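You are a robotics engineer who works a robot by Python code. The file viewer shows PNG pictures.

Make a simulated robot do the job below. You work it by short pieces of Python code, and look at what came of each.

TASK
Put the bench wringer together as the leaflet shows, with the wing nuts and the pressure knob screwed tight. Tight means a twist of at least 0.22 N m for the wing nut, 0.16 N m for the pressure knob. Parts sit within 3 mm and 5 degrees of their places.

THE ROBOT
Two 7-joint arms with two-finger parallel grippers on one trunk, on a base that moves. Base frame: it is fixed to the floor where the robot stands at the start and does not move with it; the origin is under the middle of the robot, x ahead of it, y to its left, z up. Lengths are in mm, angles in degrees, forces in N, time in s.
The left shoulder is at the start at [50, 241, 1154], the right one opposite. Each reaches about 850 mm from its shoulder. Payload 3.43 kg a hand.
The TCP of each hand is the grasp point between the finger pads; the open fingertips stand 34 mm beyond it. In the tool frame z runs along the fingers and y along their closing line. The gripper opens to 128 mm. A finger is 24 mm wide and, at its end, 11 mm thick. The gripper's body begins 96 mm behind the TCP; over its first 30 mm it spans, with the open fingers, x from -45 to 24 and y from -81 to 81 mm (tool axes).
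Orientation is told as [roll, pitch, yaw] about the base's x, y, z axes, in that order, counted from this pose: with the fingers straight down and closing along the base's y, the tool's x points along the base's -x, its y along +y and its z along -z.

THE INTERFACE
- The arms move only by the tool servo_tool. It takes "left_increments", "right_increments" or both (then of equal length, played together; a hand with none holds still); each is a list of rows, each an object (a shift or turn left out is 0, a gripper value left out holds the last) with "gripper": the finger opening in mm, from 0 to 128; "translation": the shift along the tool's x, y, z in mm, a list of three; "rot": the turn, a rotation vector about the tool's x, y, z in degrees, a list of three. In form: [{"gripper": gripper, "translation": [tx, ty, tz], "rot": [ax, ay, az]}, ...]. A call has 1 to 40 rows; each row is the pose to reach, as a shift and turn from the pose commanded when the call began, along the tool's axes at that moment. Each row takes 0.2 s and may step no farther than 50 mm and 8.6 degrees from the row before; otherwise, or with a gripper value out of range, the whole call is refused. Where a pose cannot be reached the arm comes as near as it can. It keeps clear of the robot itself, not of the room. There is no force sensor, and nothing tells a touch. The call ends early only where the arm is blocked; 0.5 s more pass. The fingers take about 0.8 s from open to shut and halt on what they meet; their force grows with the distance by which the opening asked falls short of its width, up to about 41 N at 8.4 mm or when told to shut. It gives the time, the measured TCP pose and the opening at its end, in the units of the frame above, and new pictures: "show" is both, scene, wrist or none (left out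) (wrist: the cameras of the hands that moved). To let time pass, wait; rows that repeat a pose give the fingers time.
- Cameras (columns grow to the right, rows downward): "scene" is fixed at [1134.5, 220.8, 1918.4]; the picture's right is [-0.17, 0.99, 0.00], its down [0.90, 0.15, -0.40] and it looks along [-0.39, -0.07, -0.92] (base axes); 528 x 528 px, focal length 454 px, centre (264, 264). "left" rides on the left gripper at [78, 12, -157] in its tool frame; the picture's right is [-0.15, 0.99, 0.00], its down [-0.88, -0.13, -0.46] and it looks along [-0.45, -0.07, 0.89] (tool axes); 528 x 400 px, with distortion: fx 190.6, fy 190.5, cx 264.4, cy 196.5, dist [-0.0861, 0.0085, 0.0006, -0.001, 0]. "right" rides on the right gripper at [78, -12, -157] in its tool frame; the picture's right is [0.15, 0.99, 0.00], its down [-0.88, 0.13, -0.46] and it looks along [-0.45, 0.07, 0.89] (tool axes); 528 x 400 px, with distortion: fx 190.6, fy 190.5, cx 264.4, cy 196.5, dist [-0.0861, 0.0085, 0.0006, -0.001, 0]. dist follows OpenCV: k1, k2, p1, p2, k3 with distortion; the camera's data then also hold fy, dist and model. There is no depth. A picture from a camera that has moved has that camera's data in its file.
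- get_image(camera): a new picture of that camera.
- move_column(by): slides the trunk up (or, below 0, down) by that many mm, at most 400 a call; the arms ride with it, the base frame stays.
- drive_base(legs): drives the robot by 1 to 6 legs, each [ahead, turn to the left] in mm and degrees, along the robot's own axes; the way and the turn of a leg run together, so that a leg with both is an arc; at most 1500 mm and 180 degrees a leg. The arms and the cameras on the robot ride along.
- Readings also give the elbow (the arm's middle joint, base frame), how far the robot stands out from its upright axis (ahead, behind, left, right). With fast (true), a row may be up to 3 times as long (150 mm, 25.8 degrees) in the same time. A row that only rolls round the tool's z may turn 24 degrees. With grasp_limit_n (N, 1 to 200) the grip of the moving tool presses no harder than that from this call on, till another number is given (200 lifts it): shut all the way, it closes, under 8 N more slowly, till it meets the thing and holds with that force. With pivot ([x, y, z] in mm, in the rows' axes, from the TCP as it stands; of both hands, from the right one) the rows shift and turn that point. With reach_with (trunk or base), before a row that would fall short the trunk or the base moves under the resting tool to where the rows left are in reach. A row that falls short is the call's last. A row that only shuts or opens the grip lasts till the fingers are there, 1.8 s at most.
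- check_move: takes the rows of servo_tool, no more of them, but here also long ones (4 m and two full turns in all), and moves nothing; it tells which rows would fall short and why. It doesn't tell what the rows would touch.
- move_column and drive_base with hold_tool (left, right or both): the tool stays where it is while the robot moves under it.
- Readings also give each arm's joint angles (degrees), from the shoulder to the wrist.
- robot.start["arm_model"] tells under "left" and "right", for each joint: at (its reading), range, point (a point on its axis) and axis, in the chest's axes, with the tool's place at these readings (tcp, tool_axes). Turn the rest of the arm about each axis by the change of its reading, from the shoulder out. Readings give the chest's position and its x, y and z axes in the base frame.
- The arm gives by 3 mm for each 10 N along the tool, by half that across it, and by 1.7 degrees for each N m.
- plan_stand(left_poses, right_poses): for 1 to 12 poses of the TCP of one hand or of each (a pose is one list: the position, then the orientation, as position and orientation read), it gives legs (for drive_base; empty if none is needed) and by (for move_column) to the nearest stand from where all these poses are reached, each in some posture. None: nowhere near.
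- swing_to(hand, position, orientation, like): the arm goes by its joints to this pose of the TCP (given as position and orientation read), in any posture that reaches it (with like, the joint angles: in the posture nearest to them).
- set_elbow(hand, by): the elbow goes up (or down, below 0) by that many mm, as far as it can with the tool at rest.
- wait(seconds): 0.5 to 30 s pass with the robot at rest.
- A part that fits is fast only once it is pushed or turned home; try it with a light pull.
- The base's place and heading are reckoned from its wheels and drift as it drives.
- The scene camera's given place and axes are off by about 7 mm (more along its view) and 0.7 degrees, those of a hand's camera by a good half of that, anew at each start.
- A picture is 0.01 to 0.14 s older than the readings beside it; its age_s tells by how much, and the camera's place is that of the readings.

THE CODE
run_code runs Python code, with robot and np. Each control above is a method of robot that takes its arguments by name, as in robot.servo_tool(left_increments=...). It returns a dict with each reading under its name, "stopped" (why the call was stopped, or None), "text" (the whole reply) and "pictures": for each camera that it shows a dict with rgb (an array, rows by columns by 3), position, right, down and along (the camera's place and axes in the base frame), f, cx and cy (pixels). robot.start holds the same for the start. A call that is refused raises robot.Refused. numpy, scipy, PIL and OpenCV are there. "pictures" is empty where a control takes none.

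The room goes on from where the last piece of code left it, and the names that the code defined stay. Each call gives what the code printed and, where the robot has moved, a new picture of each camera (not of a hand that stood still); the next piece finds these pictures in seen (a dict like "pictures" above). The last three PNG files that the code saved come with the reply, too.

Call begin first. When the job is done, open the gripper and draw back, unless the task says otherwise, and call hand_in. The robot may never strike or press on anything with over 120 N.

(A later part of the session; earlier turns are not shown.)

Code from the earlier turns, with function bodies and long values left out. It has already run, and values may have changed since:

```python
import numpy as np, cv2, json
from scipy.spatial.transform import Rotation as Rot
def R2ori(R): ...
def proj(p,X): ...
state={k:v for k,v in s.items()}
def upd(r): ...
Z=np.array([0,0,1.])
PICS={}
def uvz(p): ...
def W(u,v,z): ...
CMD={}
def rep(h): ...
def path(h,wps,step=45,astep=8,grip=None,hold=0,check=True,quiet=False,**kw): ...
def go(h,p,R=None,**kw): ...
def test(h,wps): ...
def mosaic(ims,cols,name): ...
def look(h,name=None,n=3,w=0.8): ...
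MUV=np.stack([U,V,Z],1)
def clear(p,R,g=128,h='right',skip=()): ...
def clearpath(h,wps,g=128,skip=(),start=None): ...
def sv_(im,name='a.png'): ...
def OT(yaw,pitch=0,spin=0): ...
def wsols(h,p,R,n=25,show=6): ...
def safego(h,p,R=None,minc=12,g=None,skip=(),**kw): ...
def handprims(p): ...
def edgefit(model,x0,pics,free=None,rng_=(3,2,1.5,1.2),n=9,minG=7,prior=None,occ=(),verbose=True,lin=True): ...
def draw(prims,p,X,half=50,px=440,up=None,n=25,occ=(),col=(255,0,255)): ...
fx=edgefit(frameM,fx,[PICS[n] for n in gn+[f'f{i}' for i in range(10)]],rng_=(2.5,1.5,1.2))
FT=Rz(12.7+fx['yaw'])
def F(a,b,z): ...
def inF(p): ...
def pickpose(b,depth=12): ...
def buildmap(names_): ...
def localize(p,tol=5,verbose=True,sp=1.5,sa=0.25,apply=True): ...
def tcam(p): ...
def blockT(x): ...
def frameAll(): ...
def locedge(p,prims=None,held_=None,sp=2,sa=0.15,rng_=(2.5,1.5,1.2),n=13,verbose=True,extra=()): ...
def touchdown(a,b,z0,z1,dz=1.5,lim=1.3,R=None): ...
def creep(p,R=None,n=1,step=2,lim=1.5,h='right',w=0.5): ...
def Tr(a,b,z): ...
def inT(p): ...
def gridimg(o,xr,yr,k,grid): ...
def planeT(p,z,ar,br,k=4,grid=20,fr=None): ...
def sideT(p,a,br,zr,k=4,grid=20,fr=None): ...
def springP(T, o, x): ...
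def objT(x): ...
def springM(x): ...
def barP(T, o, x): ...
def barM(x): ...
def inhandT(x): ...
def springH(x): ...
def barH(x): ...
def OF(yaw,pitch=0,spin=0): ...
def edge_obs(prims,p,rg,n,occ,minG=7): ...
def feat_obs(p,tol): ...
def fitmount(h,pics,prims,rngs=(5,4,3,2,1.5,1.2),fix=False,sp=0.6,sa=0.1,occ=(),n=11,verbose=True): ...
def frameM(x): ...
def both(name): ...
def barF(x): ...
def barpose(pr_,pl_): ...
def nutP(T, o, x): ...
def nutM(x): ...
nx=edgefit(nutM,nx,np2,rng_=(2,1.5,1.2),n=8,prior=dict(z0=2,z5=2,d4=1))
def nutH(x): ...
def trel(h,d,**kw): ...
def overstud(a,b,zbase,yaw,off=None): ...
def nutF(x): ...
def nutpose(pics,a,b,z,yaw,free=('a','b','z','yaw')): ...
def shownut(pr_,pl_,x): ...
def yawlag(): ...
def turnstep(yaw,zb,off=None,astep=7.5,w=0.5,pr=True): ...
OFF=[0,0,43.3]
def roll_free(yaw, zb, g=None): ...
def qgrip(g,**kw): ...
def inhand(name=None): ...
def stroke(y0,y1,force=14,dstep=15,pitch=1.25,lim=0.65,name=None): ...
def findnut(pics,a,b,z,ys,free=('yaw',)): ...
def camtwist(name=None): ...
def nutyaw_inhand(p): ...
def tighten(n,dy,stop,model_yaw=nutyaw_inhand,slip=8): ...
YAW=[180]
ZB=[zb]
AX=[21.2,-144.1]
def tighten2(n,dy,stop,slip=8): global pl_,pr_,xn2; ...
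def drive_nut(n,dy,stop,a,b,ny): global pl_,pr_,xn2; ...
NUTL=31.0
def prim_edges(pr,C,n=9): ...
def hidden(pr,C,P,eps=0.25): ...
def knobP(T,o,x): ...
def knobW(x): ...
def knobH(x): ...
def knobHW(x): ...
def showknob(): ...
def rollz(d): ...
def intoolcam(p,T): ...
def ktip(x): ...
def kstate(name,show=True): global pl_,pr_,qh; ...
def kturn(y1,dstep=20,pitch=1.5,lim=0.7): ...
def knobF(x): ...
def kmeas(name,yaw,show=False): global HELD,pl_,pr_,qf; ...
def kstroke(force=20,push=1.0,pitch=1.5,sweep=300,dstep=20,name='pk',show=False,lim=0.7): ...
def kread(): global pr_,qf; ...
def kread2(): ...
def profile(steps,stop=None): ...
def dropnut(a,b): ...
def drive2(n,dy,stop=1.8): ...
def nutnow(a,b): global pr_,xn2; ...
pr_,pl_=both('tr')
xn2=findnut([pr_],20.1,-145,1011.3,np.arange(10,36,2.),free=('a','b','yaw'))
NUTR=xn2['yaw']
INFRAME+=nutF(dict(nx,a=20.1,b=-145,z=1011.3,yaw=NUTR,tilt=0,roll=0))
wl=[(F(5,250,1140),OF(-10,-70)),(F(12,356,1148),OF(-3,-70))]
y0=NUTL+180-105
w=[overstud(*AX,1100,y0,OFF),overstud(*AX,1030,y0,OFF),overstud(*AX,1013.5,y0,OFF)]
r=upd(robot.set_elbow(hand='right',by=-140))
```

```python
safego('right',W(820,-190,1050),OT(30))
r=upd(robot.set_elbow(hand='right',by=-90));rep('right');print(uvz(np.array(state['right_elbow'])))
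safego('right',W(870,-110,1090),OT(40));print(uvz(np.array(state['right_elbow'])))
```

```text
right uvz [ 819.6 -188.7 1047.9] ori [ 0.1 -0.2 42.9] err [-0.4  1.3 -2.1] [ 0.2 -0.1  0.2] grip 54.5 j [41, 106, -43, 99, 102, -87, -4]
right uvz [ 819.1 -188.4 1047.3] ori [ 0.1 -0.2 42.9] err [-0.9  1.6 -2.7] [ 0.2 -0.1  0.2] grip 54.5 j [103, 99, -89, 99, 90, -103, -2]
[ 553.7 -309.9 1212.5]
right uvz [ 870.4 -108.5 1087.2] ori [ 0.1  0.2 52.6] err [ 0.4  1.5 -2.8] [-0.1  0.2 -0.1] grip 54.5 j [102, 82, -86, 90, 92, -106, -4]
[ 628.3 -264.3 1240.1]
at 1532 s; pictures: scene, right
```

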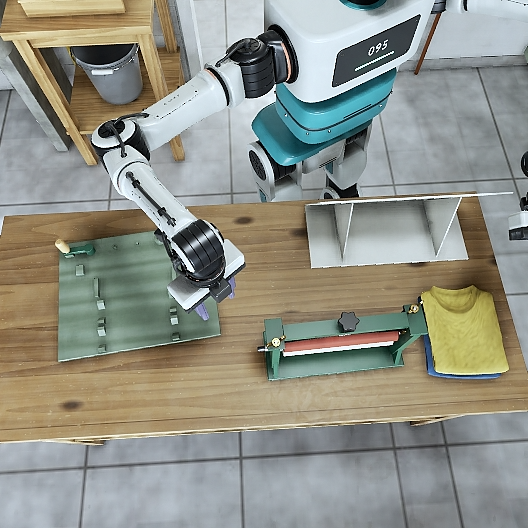

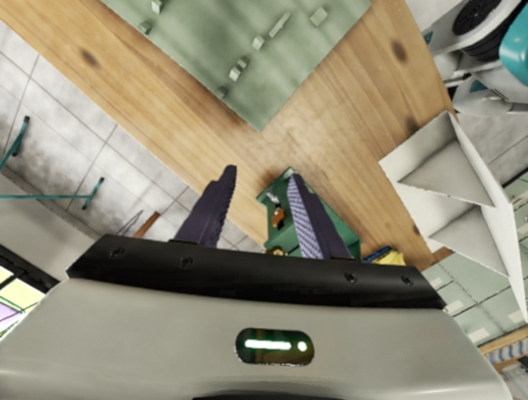

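```python
w0=[(F(-20,-145,1125),OF(60)),(F(-25,0,1130),OF(90)),overstud(*AX,1085,y0,OFF)]
print(clearpath('right',w0,54),test('right',w0+w[1:]))
path('right',w0);YAW[0]=y0;ZB[0]=1085
n0=len(INFRAME);dropnut(-20,145);print(n0,len(INFRAME))
go('right',*overstud(*AX,1030,y0,OFF),step=20);go('right',*overstud(*AX,1013.5,y0,OFF),step=5);ZB[0]=1013.5
HELD=[];pr_=look('right','tq',4);fitmount('right',[pr_],frameAll(),rngs=(2.5,1.5,1.2),fix=True,sp=0.8,sa=0.2)
xn2=findnut([pr_],-19.8,144.8,1011.3,np.arange(20,42,2.),free=('a','b','yaw'))
```

```text
[(45, 'bar'), (42, 'knob'), (43, 'knob')] every row is in reach
right uvz [ 886.5  294.5 1123.8] ori [  0.2   0.1 122. ] err [-0.   0.8 -4.5] [-0.2  0.1 -0.2] grip 54.5 j [102, 18, -85, 49, 93, -104, -49]
39 35
right uvz [ 886.2  294.8 1069.5] ori [  0.1   0.  121.9] err [-0.4  1.1 -3.8] [-0.1  0.1 -0.3] grip 54.5 j [97, 20, -88, 55, 93, -98, -46]
right uvz [ 886.8  294.6 1052.5] ori [ -0.1   0.1 122. ] err [ 0.2  0.9 -4.3] [-0.  -0.1 -0.2] grip 54.5 j [95, 21, -88, 55, 92, -96, -46]
TCP abz [-19.25, 144.71, 1054.47] dev [0.05, -0.09, -2.33] [0.18, 0.08, -0.25] edges 222 feats 51
n 174 med 0.3 a=-18.96(0.11), b=143.81(0.21), yaw=31.63(0.33)
at 1538 s; pictures: scene, right
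```

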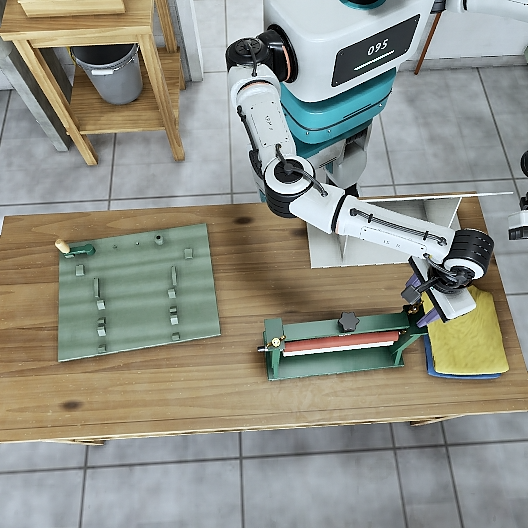

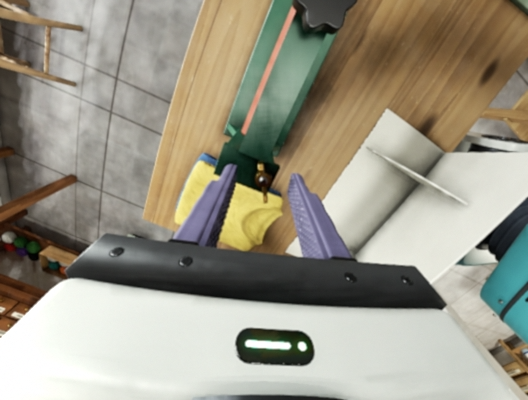

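```python
print(qgrip(20,grasp_limit_n=200))
drive2(5,4);drive2(24,1.5,stop=1.7);nutnow(-19.8,144.8)
```

```text
19.4
[(102.4, 0.38, 19.4), (98.2, 0.18, 19.4), (94.3, 0.28, 19.4), (90.3, 0.28, 19.6), (86.3, 0.28, 20.8)]
j7 -26.6 lag [-0.2  0.7 -4. ]
HALT [-1.2  3.3 -3.9]
[(85.0, 0.48, 20.9), (83.6, 0.58, 21.6), (82.4, 0.88, 22.1), (80.9, 0.88, 22.5), (80.0, 1.48, 22.7), (79.1, 2.08, 23.1)]
j7 -19.2 lag [-1.2  3.3 -3.9]
n 110 med 0.26 a=-19.63(0.09), b=143.96(0.14), yaw=208.97(0.30)
nut yaw 29.0 rel 129.9
at 1550 s; pictures: scene, right
```

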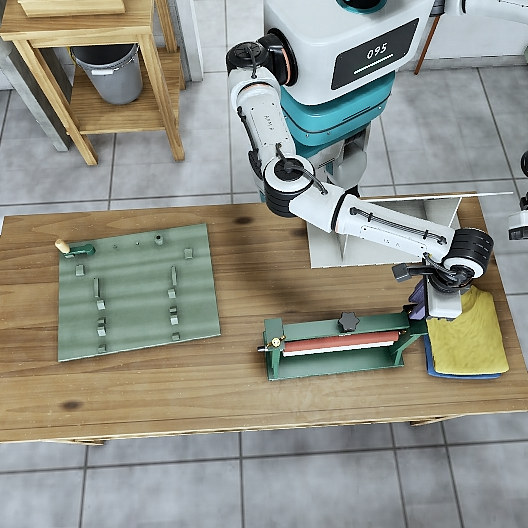

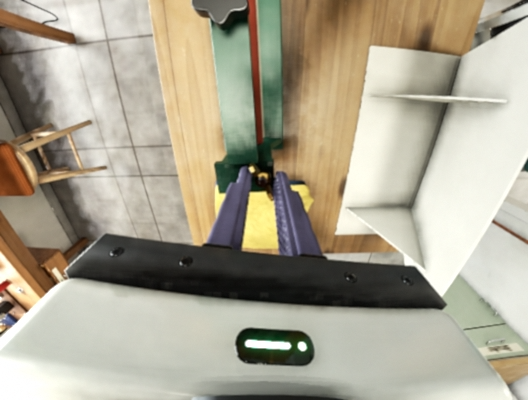

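```python
turnstep(YAW[0]+14,ZB[0],OFF);qgrip(54)
pr_=look('right','tq',4);fitmount('right',[pr_],frameAll(),rngs=(2.5,1.5,1.2),fix=True,sp=0.8,sa=0.2)
xn2=findnut([pr_],-19.8,144.8,1011.3,np.arange(20,42,2.),free=('a','b','yaw'));NUTL=xn2['yaw']
INFRAME+=nutF(dict(nx,a=-19.8,b=144.8,z=1011.3,yaw=NUTL,tilt=0,roll=0))
go('right',CMD['right'][0]+Z*75,None)
C=W(626,-495,840)
cands=[]
for n,p in PICS.items():
    try:
        d=C-p['position'];dist=np.linalg.norm(d);uv=proj(p,C[None])[0]
        if d@p['along']>0.55*dist and 25<uv[0]<503 and 25<uv[1]<235 and dist<400 and n not in('tq','tql'):
            h_=any(hidden(pr,p['position'],C[None])[0] for pr in handprims(p))
            if not h_:cands.append((n,round(dist),round(np.degrees(np.arcsin(-d[2]/dist))),round(np.degrees(np.arctan2(*uvz(d)[[1,0]])))))
    except Exception as e:pass
print(cands)
mosaic([draw([],PICS[n[0]],C,70,400) for n in cands[:16]],4,'a.png')
```

```text
yaw 91.0 zb 1013.40 twistlag 0.18 lag [-0.2  0.4 -4.1] grip 19.7 j7 -31.5
TCP abz [-19.62, 144.15, 1053.62] dev [-0.32, -0.65, -3.08] [0.04, -0.08, 0.08] edges 196 feats 50
n 160 med 0.36 a=-18.92(0.11), b=143.49(0.22), yaw=29.99(0.34)
right uvz [ 885.1  294.8 1128.9] ori [ -0.2   0.1 107.4] err [-1.5  1.1 -2.8] [-0.  -0.2  0.2] grip 54.5 j [104, 17, -88, 48, 96, -103, -34]
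[('t3', 332, 62, -144), ('t4', 318, 68, -133), ('t5', 383, 50, -104), ('t9', 306, 73, -156), ('t10', 297, 80, 75), ('t11', 295, 82, -3), ('t12', 334, 61, -75), ('c0', 295, 71, -61), ('c1', 344, 73, -123), ('c3', 376, 60, -140), ('c4', 371, 81, -4), ('c5', 166, 38, 20), ('c6', 153, 33, 38), ('c7', 264, 74, 27), ('h0', 295, 46, -154), ('k0', 222, 76, -17), ('k1', 182, 73, -18), ('k2', 239, 78, -15), ('k7', 226, 70, -51), ('k8', 246, 77, -53), ('s0', 234, 67, -129), ('s2', 285, 71, -129), ('b0', 245, 58, -153), ('b1', 210, 51, -153), ('b2', 272, 61, -153), ('n20', 381, 50, -104), ('p0', 344, 57, -83), ('p1', 304, 51, -81), ('p2', 262, 47, -64), ('p3', 261, 48, -64), ('p4', 308, 56, -64)]
at 1555 s; pictures: scene, right, a.png
```

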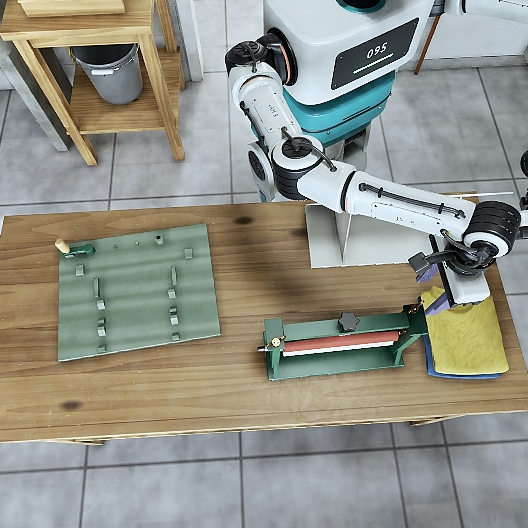

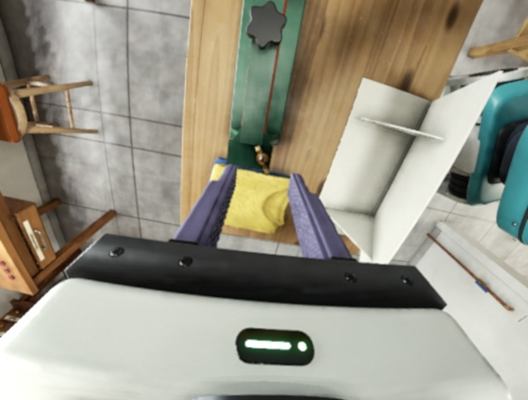

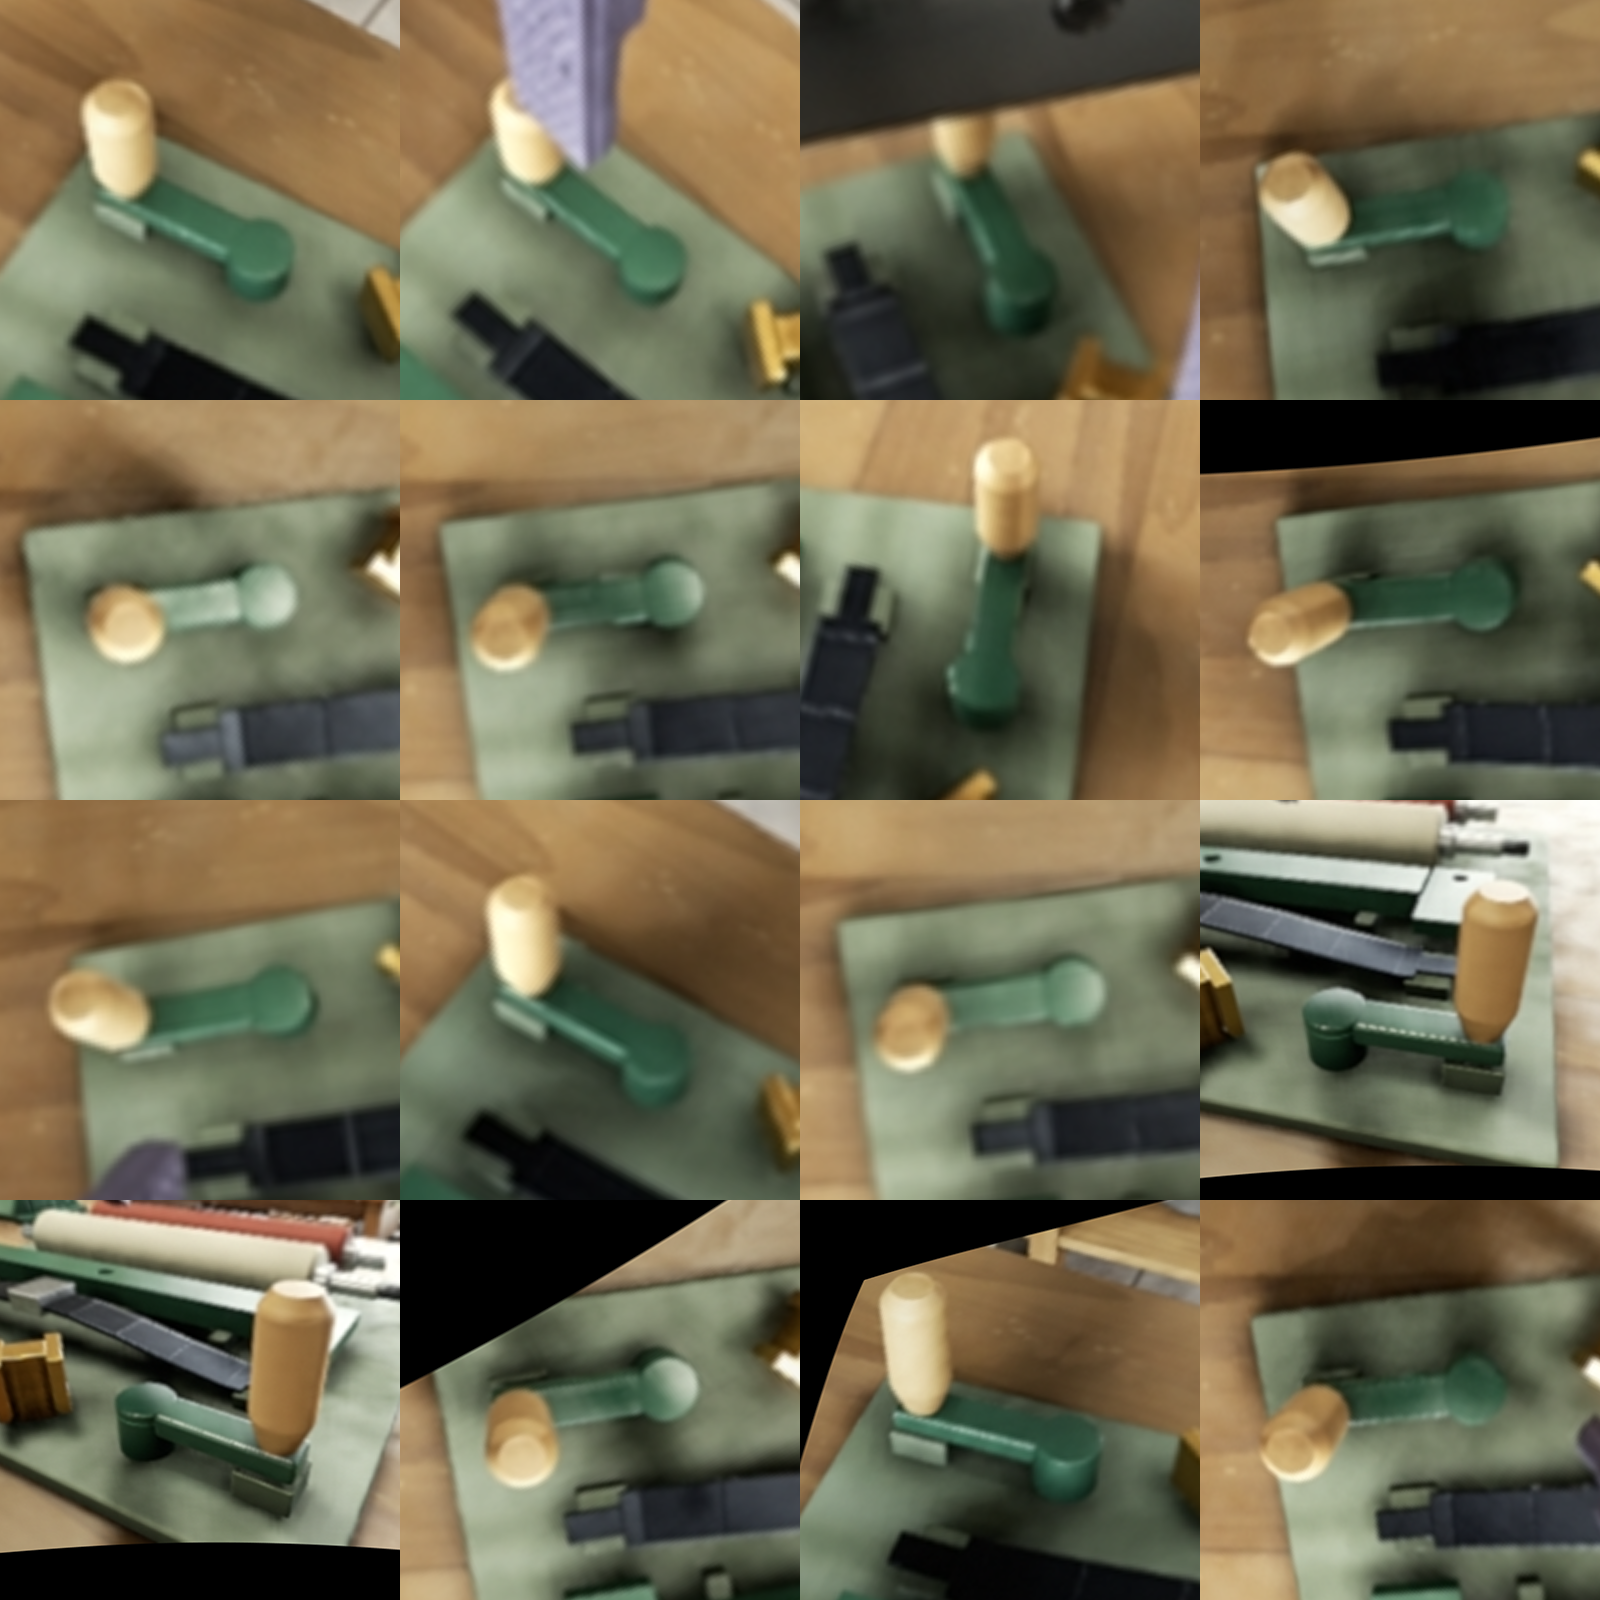

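```python
def crankP(T,o,x):
    # o = mouth of the socket; z along the hub towards the handle; arm along -y
    oh=o+T@np.array([0,-x['D'],0])
    return [('cyl',T,o,x['r'],0,x['h']),('box',T,o,(-x['w'],-x['La'],x['z0']),(x['w'],-5,x['z1'])),('cyl',T,oh,x['rh'],x['h0'],x['h1']),('cyl',T,oh,x['rt'],x['h1'],x['h2'])]
def crankW(x):return crankP(*objT(x),x)
cx=dict(u=623,v=-467,z=809,yaw=7.1,tilt=0,roll=0,r=11.5,h=20,w=8,La=59,z0=12,z1=20,D=50,rh=11.5,h0=30,h1=65,h2=70,rt=7.5)
CP=[PICS[n] for n in['c5','c6','h0','k0','k1','k2','k7','s0','b0','b1','b2','p1','p2','t9','t12','c7']]
cx=edgefit(crankW,cx,CP,free=['u','v','yaw','D','h2'],rng_=(5,4,3),n=12)
cx=edgefit(crankW,cx,CP,free=['u','v','yaw','r','h','w','La','z0','z1','D','rh','h1','h2','rt'],rng_=(3,2,1.5,1.2),n=12)
mosaic([draw(crankW(cx),p,C,55,400,n=14) for p in CP[:12]],4,'a.png')
```

```text
n 2170 med 0.71 u=624.93(0.07), v=-468.84(0.06), yaw=5.66(0.10), D=52.45(0.08), h2=68.88(0.16)
n 2198 med 0.27 u=624.60(0.06), v=-469.19(0.07), yaw=7.46(0.07), r=11.86(0.05), h=21.75(0.12), w=6.44(0.06), La=59.00(0.17), z0=9.51(0.19), z1=22.32(0.09), D=54.94(0.07), rh=10.81(0.03), h1=69.32(0.10), h2=69.46(0.10), rt=10.71(0.03)
at 1555 s; pictures: a.png
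```

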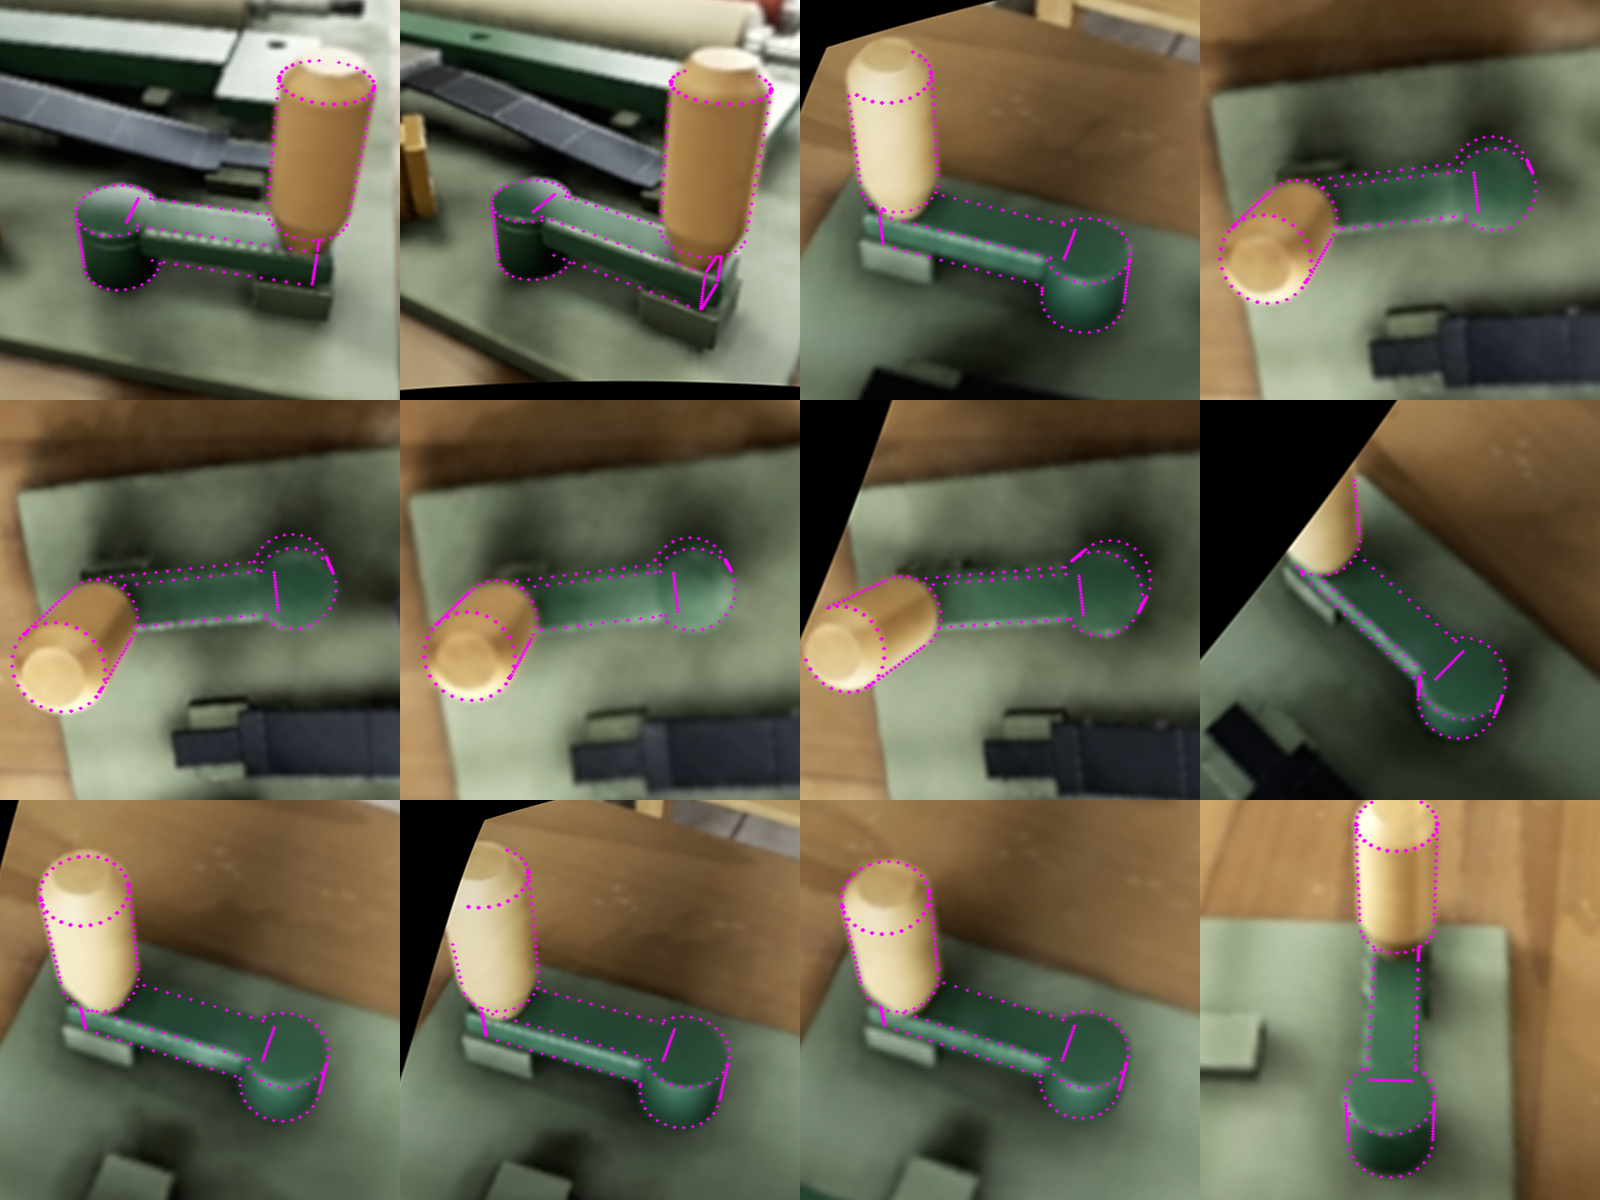

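```python
cx.update(w=8,z0=14,z1=22,La=63,h0=31,h1=69,h2=74,rt=7)
cx=edgefit(crankW,cx,CP,free=['u','v','yaw','r','h','w','La','z0','z1','D','rh','h0','h1','h2','rt'],rng_=(1.5,1.2,1),n=12)
Tc,oc=objT(cx)
Rp=OT(-90+cx['yaw'],-45);Pp=oc+Tc@np.array([0,0,20.5])-Rp@np.array([0,0,22.])
print('pick',np.round(uvz(Pp),1),np.round(MUV.T@Rp,2) if 'MUV' in globals() else '')
TcH,ocH=Rp.T@Tc,Rp.T@(oc-Pp);print('in hand',np.round(TcH,2),ocH)
Tgoal=FT@Rot.from_euler('x',90,degrees=True).as_matrix()
def crankpose(a,b,z,T=None,o=None):
    T=TcH if T is None else T;o=ocH if o is None else o
    R=Tgoal@T.T;return F(a,b,z)-R@o,R
Pq,Rq=crankpose(0,-165,885.3);print('place',np.round(inF(Pq),1),R2ori(Rq),clear(Pq,Rq,30,skip=('shaft','fbase','bar')))
wsols('right',Pp,Rp,40,8);print();wsols('right',Pq,Rq,40,8);print();wsols('right',*crankpose(0,-200,885.3),40,4);print(state['right_joint angles'])
mosaic([draw(crankW(cx),p,C,55,400,n=14) for p in CP[:4]],4,'a.png')
```

```text
n 2238 med 0.27 u=624.82(0.05), v=-469.14(0.06), yaw=6.95(0.07), r=11.90(0.05), h=21.58(0.12), w=7.06(0.06), La=63.56(0.09), z0=12.37(0.19), z1=22.00(0.12), D=54.82(0.07), rh=10.91(0.03), h0=33.41(0.19), h1=69.78(0.11), h2=75.24(0.08), rt=6.80(0.03)
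pick [ 622.9 -453.7  845.1] [[-0.1  1.   0.1]
 [ 0.7  0.1 -0.7]
 [-0.7  0.  -0.7]]
in hand [[-0.   0.7 -0.7]
 [ 1.   0.   0. ]
 [ 0.  -0.7 -0.7]] [14.5  0.  36.5]
place [  -0.  -201.1  900.9] [  0.   45.  -73.8] (11, 'frameR')
31 [48, 12, 116, 111, -28, -52, -27] elbow [ 659.    7. 1009.]
29 [31, 6, 106, 111, -27, -60, -7] elbow [590.   6. 952.]
28 [53, 15, 119, 111, -28, -49, -33] elbow [ 678.    3. 1030.]
28 [-14, 5, 76, 111, -13, -77, 40] elbow [390. -97. 918.]
28 [-14, 5, 76, 111, -13, -77, 39] elbow [392. -95. 917.]
26 [18, 3, 97, 111, -25, -66, 7] elbow [530. -10. 923.]
25 [9, 2, 92, 111, -22, -70, 16] elbow [490. -28. 912.]
24 [56, 117, -121, 111, 28, -58, 148] elbow [ 468. -325. 1278.]

42 [64, 73, -86, 53, -36, 73, -103] elbow [ 656. -232. 1171.]
42 [64, 73, -85, 53, -36, 73, -102] elbow [ 655. -232. 1171.]
42 [64, 73, -85, 53, -36, 73, -102] elbow [ 655. -232. 1171.]
42 [63, 73, -83, 53, -37, 73, -102] elbow [ 655. -232. 1169.]
40 [57, 73, -74, 53, -41, 75, -101] elbow [ 652. -233. 1161.]
39 [51, 72, -64, 53, -45, 76, -99] elbow [ 649. -234. 1152.]
36 [41, 70, -48, 53, -53, 79, -97] elbow [ 645. -232. 1136.]
34 [36, 68, -38, 53, -59, 81, -95] elbow [ 642. -230. 1124.]

38 [71, 73, -98, 46, -29, 77, -109] elbow [ 661. -228. 1178.]
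37 [67, 73, -90, 46, -32, 78, -108] elbow [ 659. -229. 1172.]
33 [49, 71, -61, 46, -47, 82, -104] elbow [ 651. -231. 1148.]
32 [45, 70, -53, 46, -51, 83, -102] elbow [ 649. -230. 1141.]
[104.4, 17.4, -88.5, 48.3, 96.4, -103.4, -34.4]
at 1555 s; pictures: a.png
```

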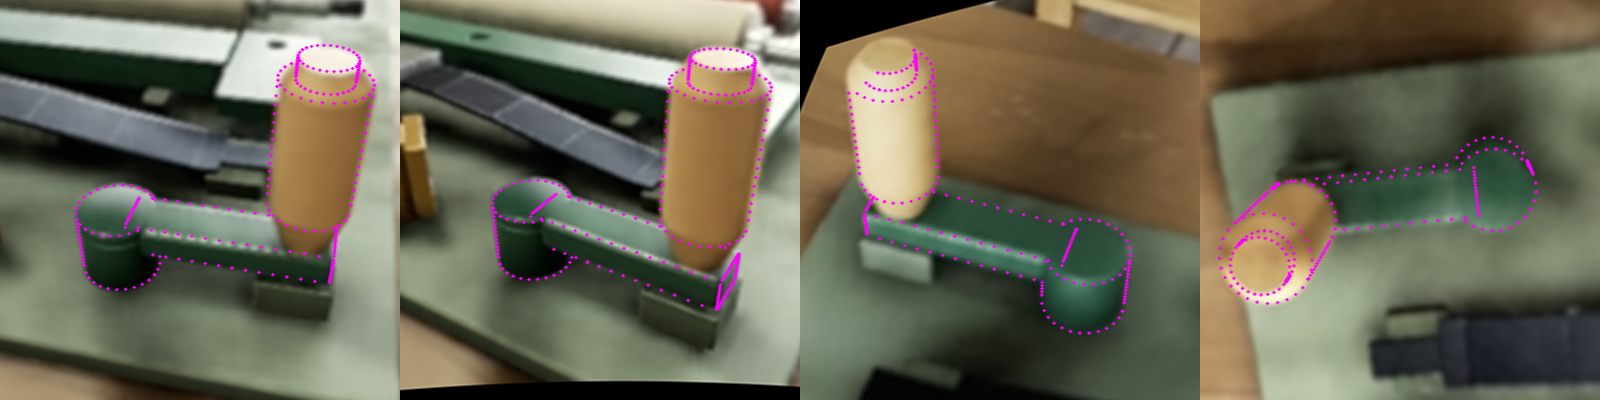

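```python
wb=[(F(-25,0,1130),OF(70)),(F(-20,-145,1120),OF(40)),(W(870,-110,1080),OT(20)),(W(800,-220,1020),OT(0))]
print(clearpath('right',wb,54),test('right',wb));path('right',wb)
pre=Pp-Rp[:,2]*70+Z*20
wp=[(W(700,-330,990),OT(-45,-20)),(pre,Rp),(Pp,Rp),(Pp+Z*90,Rp),(W(760,-380,990),OT(-85,0)),crankpose(0,-230,900),crankpose(0,-195,885.3),crankpose(0,-160,885.3)]
print(clearpath('right',wp,44,skip=('crank',)));print(test('right',wp))
```

```text
[(43, 'knob'), (41, 'knob'), (36, 'bar'), (56, 'bar')] every row is in reach
right uvz [ 798.4 -220.2 1016.2] ori [-0.2 -0.1 12.7] err [-1.6 -0.2 -3.8] [-0.2 -0.1 -0. ] grip 54.5 j [99, 106, -89, 101, 89, -100, 24]
[(132, 'tray'), (60, 'tray'), (0, 'tray'), (0, 'tray'), (81, 'tray'), (49, 'shaft'), (16, 'shaft'), (0, 'bar')]
every row is in reach
at 1559 s; pictures: scene, right
```

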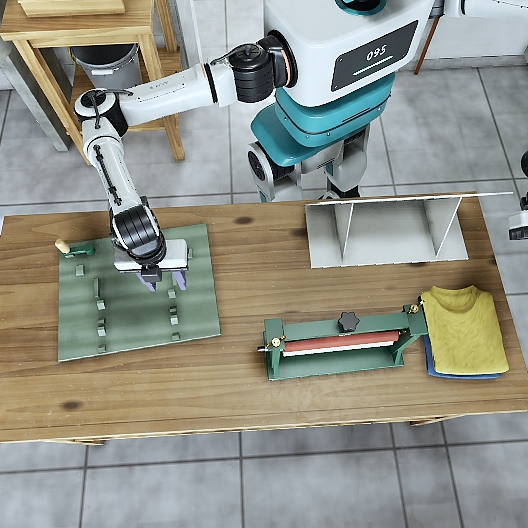

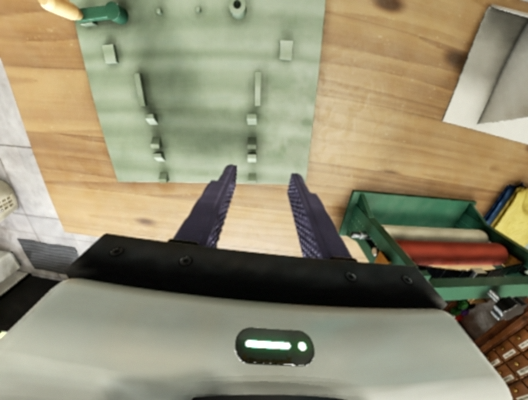

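```python
w1=[(W(800,-260,1000),OT(-85,0)),crankpose(0,-235,905),crankpose(0,-195,885.3)]
print(clearpath('right',w1,60),test('right',w1))
path('right',w1[:2],grip=60);go('right',*w1[2],step=15)
p=look('right','q0',5);fitmount('right',[p],frameAll(),rngs=(3,2,1.5,1.2),fix=True,sp=1.2,sa=0.2)
X=F(0,-170,885.3)
mosaic([draw(frameAll(),p,X,40,600,n=16),draw([],p,X,40,600)],2,'a.png')
for pr in INFRAME[:6]:print(pr[0],np.round(inF(pr[2]),2),pr[3:],np.round(FT.T@pr[1][:,2],3))
```

```text
[(144, 'tray'), (56, 'shaft'), (23, 'shaft')] every row is in reach
right uvz [ 930.5 -120.6  916.5] ori [ -0.2  44.9 -73.9] err [-0.8 -0.4 -4.1] [-0.1  0.1  0. ] grip 60.2 j [77, 72, -106, 38, 154, -84, 67]
right uvz [929.5 -79.8 897.9] ori [  0.   44.7 -73.9] err [ 0.6  0.5 -3. ] [-0.3 -0.1 -0.1] grip 60.2 j [67, 73, -91, 47, 147, -77, 73]
TCP abz [0.33, -231.18, 900.34] dev [0.33, -0.13, -0.51] [-0.39, 0.03, 0.05] edges 327 feats 49
cyl [  0.    0.  885.3] (np.float64(22.136165906061798), np.float64(-124.70916756777135), np.float64(124.70916756777135)) [0. 1. 0.]
cyl [  0.    0.  885.3] (np.float64(10.806103823403085), np.float64(124.70916756777135), np.float64(134.1775691835383)) [0. 1. 0.]
cyl [  0.    0.  885.3] (np.float64(10.806103823403085), np.float64(-134.1775691835383), np.float64(-124.70916756777135)) [0. 1. 0.]
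cyl [  0.    0.  885.3] (np.float64(6.9511435080747885), np.float64(134.1775691835383), np.float64(156.8376371698278)) [0. 1. 0.]
cyl [  0.    0.  885.3] (np.float64(6.9511435080747885), np.float64(-165.0695960590356), np.float64(-134.1775691835383)) [0. 1. 0.]
box [  0.    0.  885.3] ((np.float64(-4.1015095876213055), np.float64(-181.66935431526878), np.float64(-4.1015095876213055)), (np.float64(4.1015095876213055), np.float64(-165.0695960590356), np.float64(4.1015095876213055))) [ 0.2 -0.   1. ]
at 1564 s; pictures: scene, right, a.png
```

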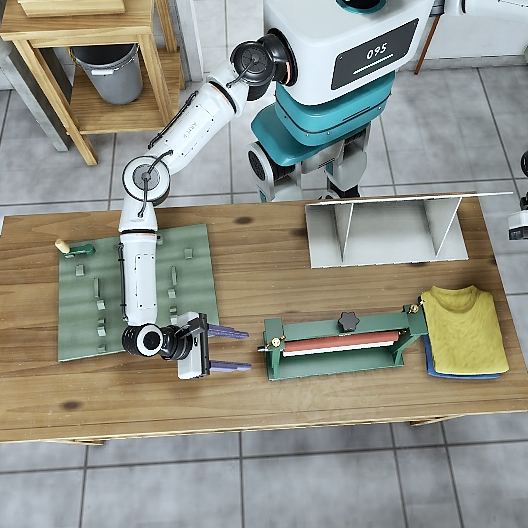

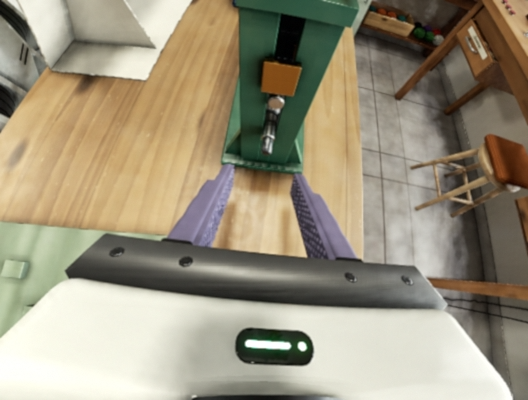

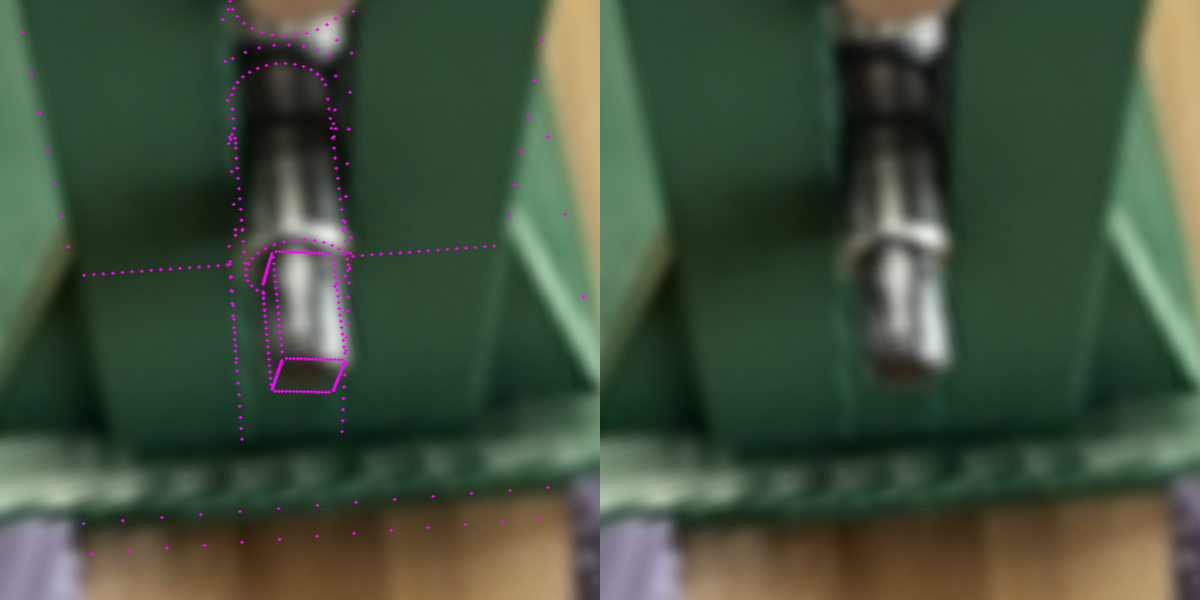

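```python
QP=[p]
for nm,(P_,R_) in {'q1':(F(-10,-275,875),OF(-90,70)),'q2':(F(-75,-255,885),OF(-120,55))}.items():
    c=clearpath('right',[(P_,R_)],60);t=test('right',[(P_,R_)]);print(c,t)
    if c[0][0]>15 and 'every row' in t:
        go('right',P_,R_,step=25);p=look('right',nm,5);fitmount('right',[p],frameAll(),rngs=(3,2,1.5,1.2),fix=True,sp=1.2,sa=0.2);QP.append(p)
Tb=INFRAME[4][1]
def pinM(x):
    o=F(x['a'],0,x['z']);return [('cyl',Tb,o,x['rj'],x['bs'],-153),('cyl',Tb,o,x['rp'],x['be'],x['bs'])]
px_=dict(a=0,z=885.3,rj=7,rp=5.3,bs=-165,be=-181.7)
px_=edgefit(pinM,px_,QP,rng_=(1.5,1.2,1),n=16,occ=frameM(fx))
mosaic([draw(pinM(px_),p,X,30,500,n=16) for p in QP]+[draw([],p,X,30,500) for p in QP],len(QP),'a.png')
```

```text
[(23, 'shaft')] right hand would fall short: row 1 (row 1: the arm is stretched; short by 26.0 mm and 12.0 degrees; the last pose is in reach with the trunk moved by -150.0 mm; with reach_with the robot looks for a place from which the rows are in reach)
[(21, 'shaft')] every row is in reach
right uvz [ 855.4 -108.   883.1] ori [   0.4   54.6 -103.6] err [-0.1  0.8 -1.9] [-0.4 -0.1 -0.1] grip 60.2 j [-22, 41, 43, 88, 96, -75, 109]
TCP abz [-75.27, -255.11, 883.58] dev [-0.27, -0.11, -1.42] [-0.29, 0.08, 0.1] edges 435 feats 34
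n 232 med 0.27 a=0.57(0.09), z=885.59(0.19), rj=6.11(0.09), rp=5.13(0.10), bs=-164.70(0.22), be=-181.18(0.29)
at 1568 s; pictures: scene, right, a.png
```

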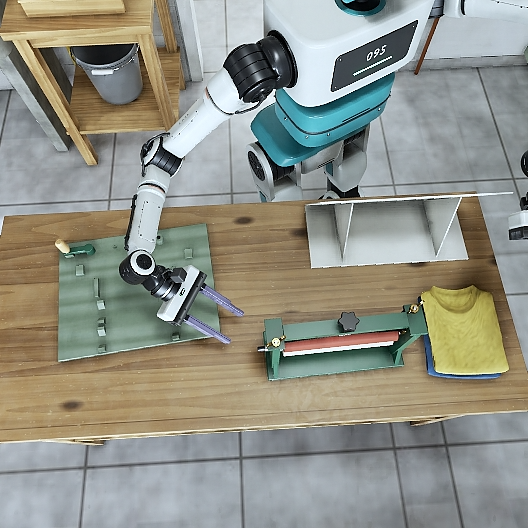

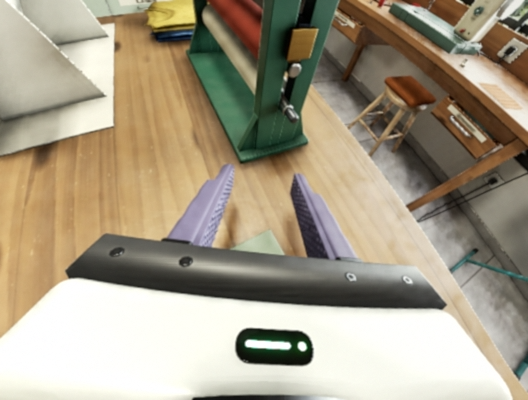

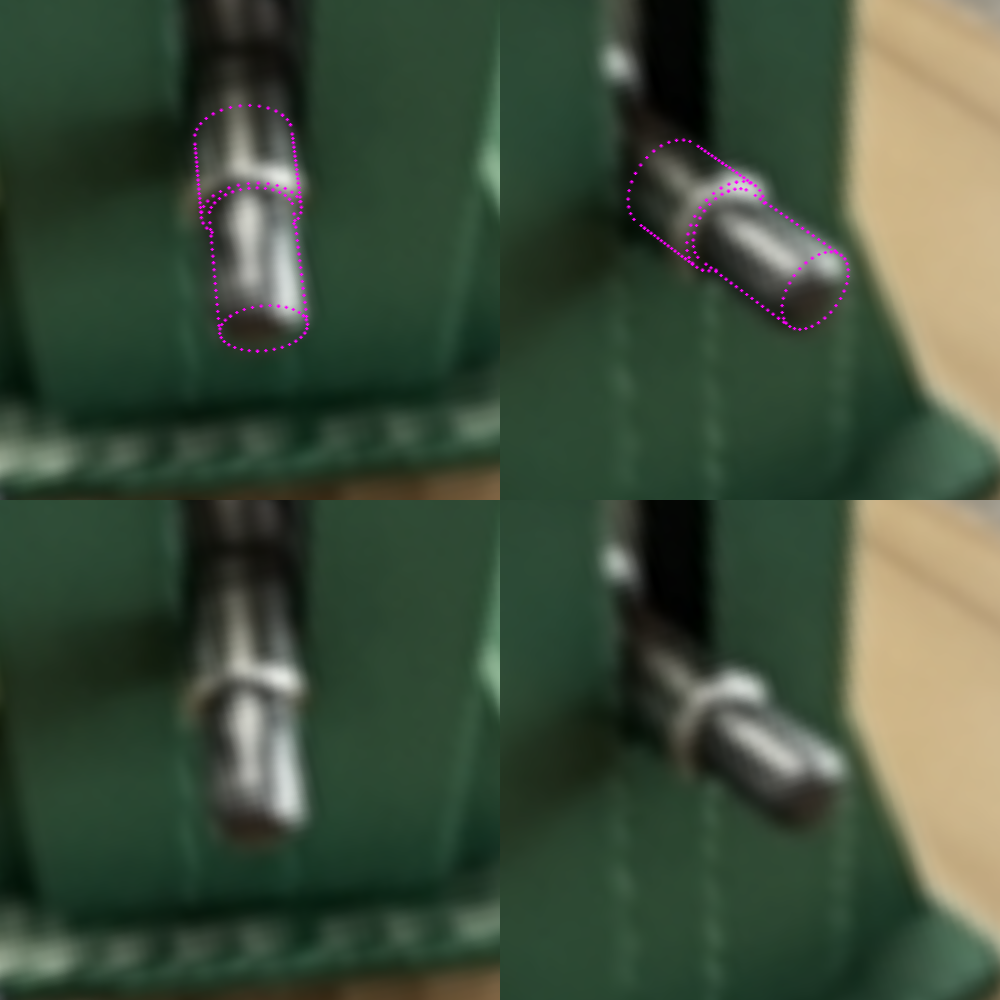

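```python
print(uvz(np.array(state['right_elbow'])))
INFRAME[5]=('cyl',Tb,F(0.2,0,885.4),5.1,-181.4,-164.8)
w2=[(F(-75,-280,930),OF(-105,40)),(W(800,-260,1000),OT(-85,0))]
print(clearpath('right',w2,60),test('right',w2));path('right',w2);print(uvz(np.array(state['right_elbow'])))
wp=[(W(700,-350,985),OT(-83,-25)),(pre,Rp),(Pp,Rp),(Pp+Z*90,Rp),(W(760,-380,990),OT(-85,0)),crankpose(0,-230,900),crankpose(0,-195,885.3),crankpose(0,-160,885.3)]
print(test('right',wp))
```

```text
[ 471.4 -245.1 1000.9]
[(38, 'tray'), (74, 'tray')] every row is in reach
right uvz [ 799.1 -258.9  998. ] ori [  0.3  -0.1 -72.3] err [-0.9  1.1 -2. ] [-0.  -0.3  0. ] grip 60.2 j [-41, 68, 63, 96, 75, -111, 99]
[ 518.2 -307.2 1131.3]
every row is in reach
at 1571 s; pictures: scene, right
```

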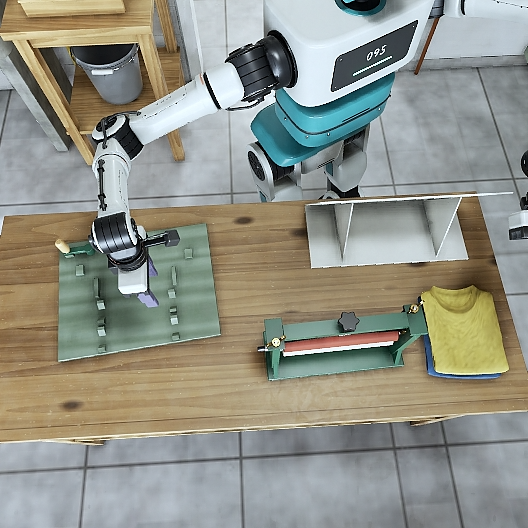

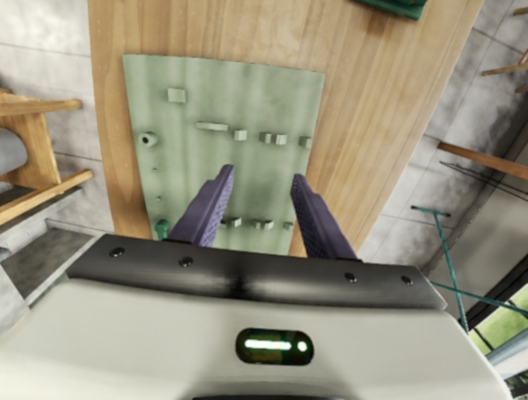

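```python
r=upd(robot.set_elbow(hand='right',by=70));rep('right');print(uvz(np.array(state['right_elbow'])))
print(test('right',wp))
go('right',*wp[0],grip=46);print(uvz(np.array(state['right_elbow'])))
go('right',*wp[1],step=25);print(uvz(np.array(state['right_elbow'])))
p=look('right','r0',5);localize(p)
def crankH(x):return crankP(TcH@Rot.from_euler('xyz',[x['rx'],x['ry'],x['rz']],degrees=True).as_matrix(),np.array([x['x'],x['y'],x['z']]),x)
o=CMD['right'][1].T@(oc-CMD['right'][0])
ch=dict(cx,x=o[0],y=o[1],z=o[2],rx=0,ry=0,rz=0);print('expected',o)
ch=edgefit(crankH,ch,[tcam(p)],free=['x','y','z'],rng_=(4,3,2,1.2),n=14)
sv_(draw(crankH(ch),tcam(p),o+TcH@np.array([0,-20,30]),60,600,up=TcH[:,2]),'a.png')
```

```text
right uvz [ 798.9 -259.6  995.9] ori [  0.   -0.1 -72.4] err [-1.1  0.4 -4.1] [-0.1 -0.  -0.1] grip 60.2 j [-60, 71, 74, 96, 82, -103, 101]
[ 510.8 -321.2 1171.1]
every row is in reach
right uvz [ 700.5 -348.   984.1] ori [  0.  -25.1 -70.1] err [ 0.5  2.  -0.9] [-0.1 -0.   0.2] grip 45.8 j [-59, 49, 76, 119, 51, -110, 91]
[ 407.6 -315.1 1109.5]
right uvz [ 617.4 -403.7  912.1] ori [ -0.1 -45.4 -70.1] err [ 0.5  0.8 -2.5] [-0.4 -0.1  0.2] grip 45.8 j [-54, 22, 60, 128, 10, -95, 81]
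[ 301.5 -239.7 1036.7]
loc n 4 inl 1 d uvz [-0.12, -0.2, -0.56] rot [-0.21, 0.03, -0.05] | read [0.2, 0.5, -2.3] [-0.3, 0.1, 0.0]
expected [ 28.6   0.  120.6]
n 217 med 0.28 x=25.90(0.31), y=-0.61(0.10), z=120.68(0.84)
at 1576 s; pictures: scene, right, a.png
```

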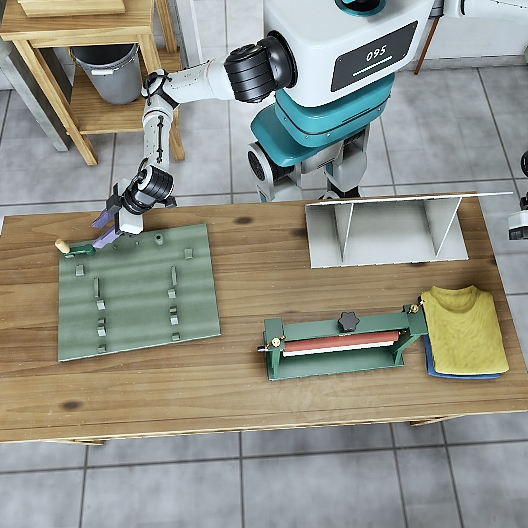

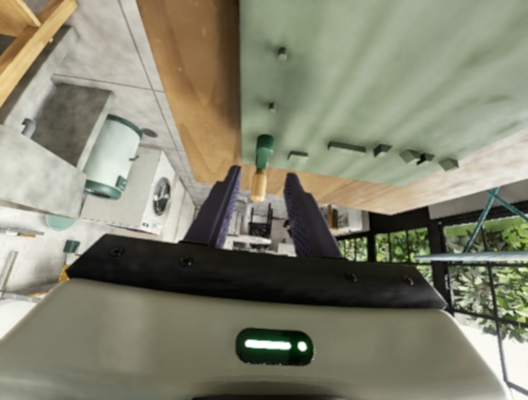

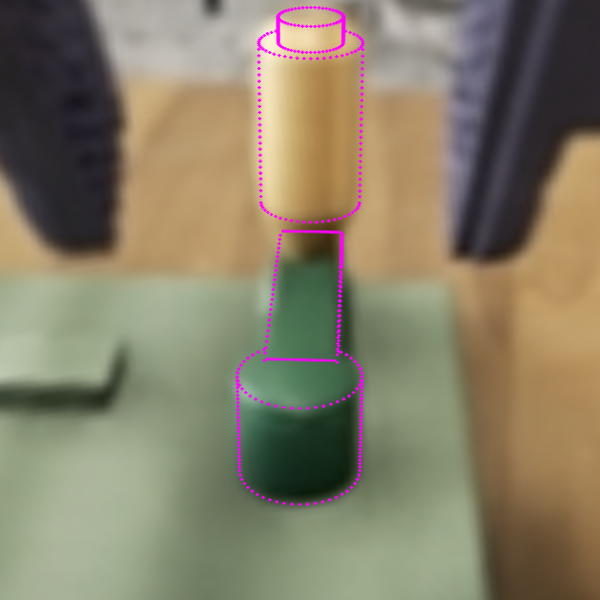

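```python
def cmeas(name,free=('x','y','z'),show=False,prior=None):
    global ch,p
    p=look('right',name,5)
    ch=edgefit(crankH,ch,[tcam(p)],free=list(free),rng_=(3,2,1.5,1.2),n=14,prior=prior)
    o=np.array([ch['x'],ch['y'],ch['z']]);print('   off (crank axes: x across, y from the handle, z up)',np.round(TcH.T@(o-ocH),2))
    if show:sv_(draw(crankH(ch),tcam(p),o+TcH@np.array([0,-20,30]),55,600,up=TcH[:,2]),'a.png')
    return o
def cmove(P,**kw):
    d=CMD['right'][1].T@(P-CMD['right'][0]);go('right',P,None,**kw)
    for k,dd in zip('xyz',d):ch[k]-=dd
cmove(Pp-Rp[:,2]*22+Z*6,step=15);o=cmeas('r1')
tgt=CMD['right'][0]+Rp@(o-ocH);print('target vs plan',np.round(uvz(tgt-Pp),2))
cmove(tgt+Z*3,step=6);o=cmeas('r2',show=True)
tgt=CMD['right'][0]+Rp@(o-ocH);print('target vs plan',np.round(uvz(tgt-Pp),2),uvz(np.array(state['right_elbow'])))
```

```text
right uvz [ 619.8 -436.8  862.7] ori [ -0.2 -45.3 -70.2] err [-1.2  1.5 -3.9] [-0.3  0.   0. ] grip 45.8 j [-49, 19, 58, 117, 5, -85, 77]
n 191 med 0.24 x=15.55(0.27), y=0.28(0.09), z=61.87(0.51)
   off (crank axes: x across, y from the handle, z up) [  0.3 -17.2 -18.7]
target vs plan [ 0.5 -1.6  2.9]
right uvz [ 624.2 -456.4  848. ] ori [ -0.1 -45.3 -70.2] err [ 0.8 -1.1 -2.9] [-0.3 -0.   0.1] grip 45.8 j [-48, 20, 58, 112, 5, -81, 76]
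n 181 med 0.31 x=17.27(0.26), y=-0.50(0.09), z=38.90(0.49)
   off (crank axes: x across, y from the handle, z up) [-0.5  0.3 -3.7]
target vs plan [-0.1 -1.4  2.2] [ 308.8 -224.2 1010.7]
at 1580 s; pictures: scene, right, a.png
```

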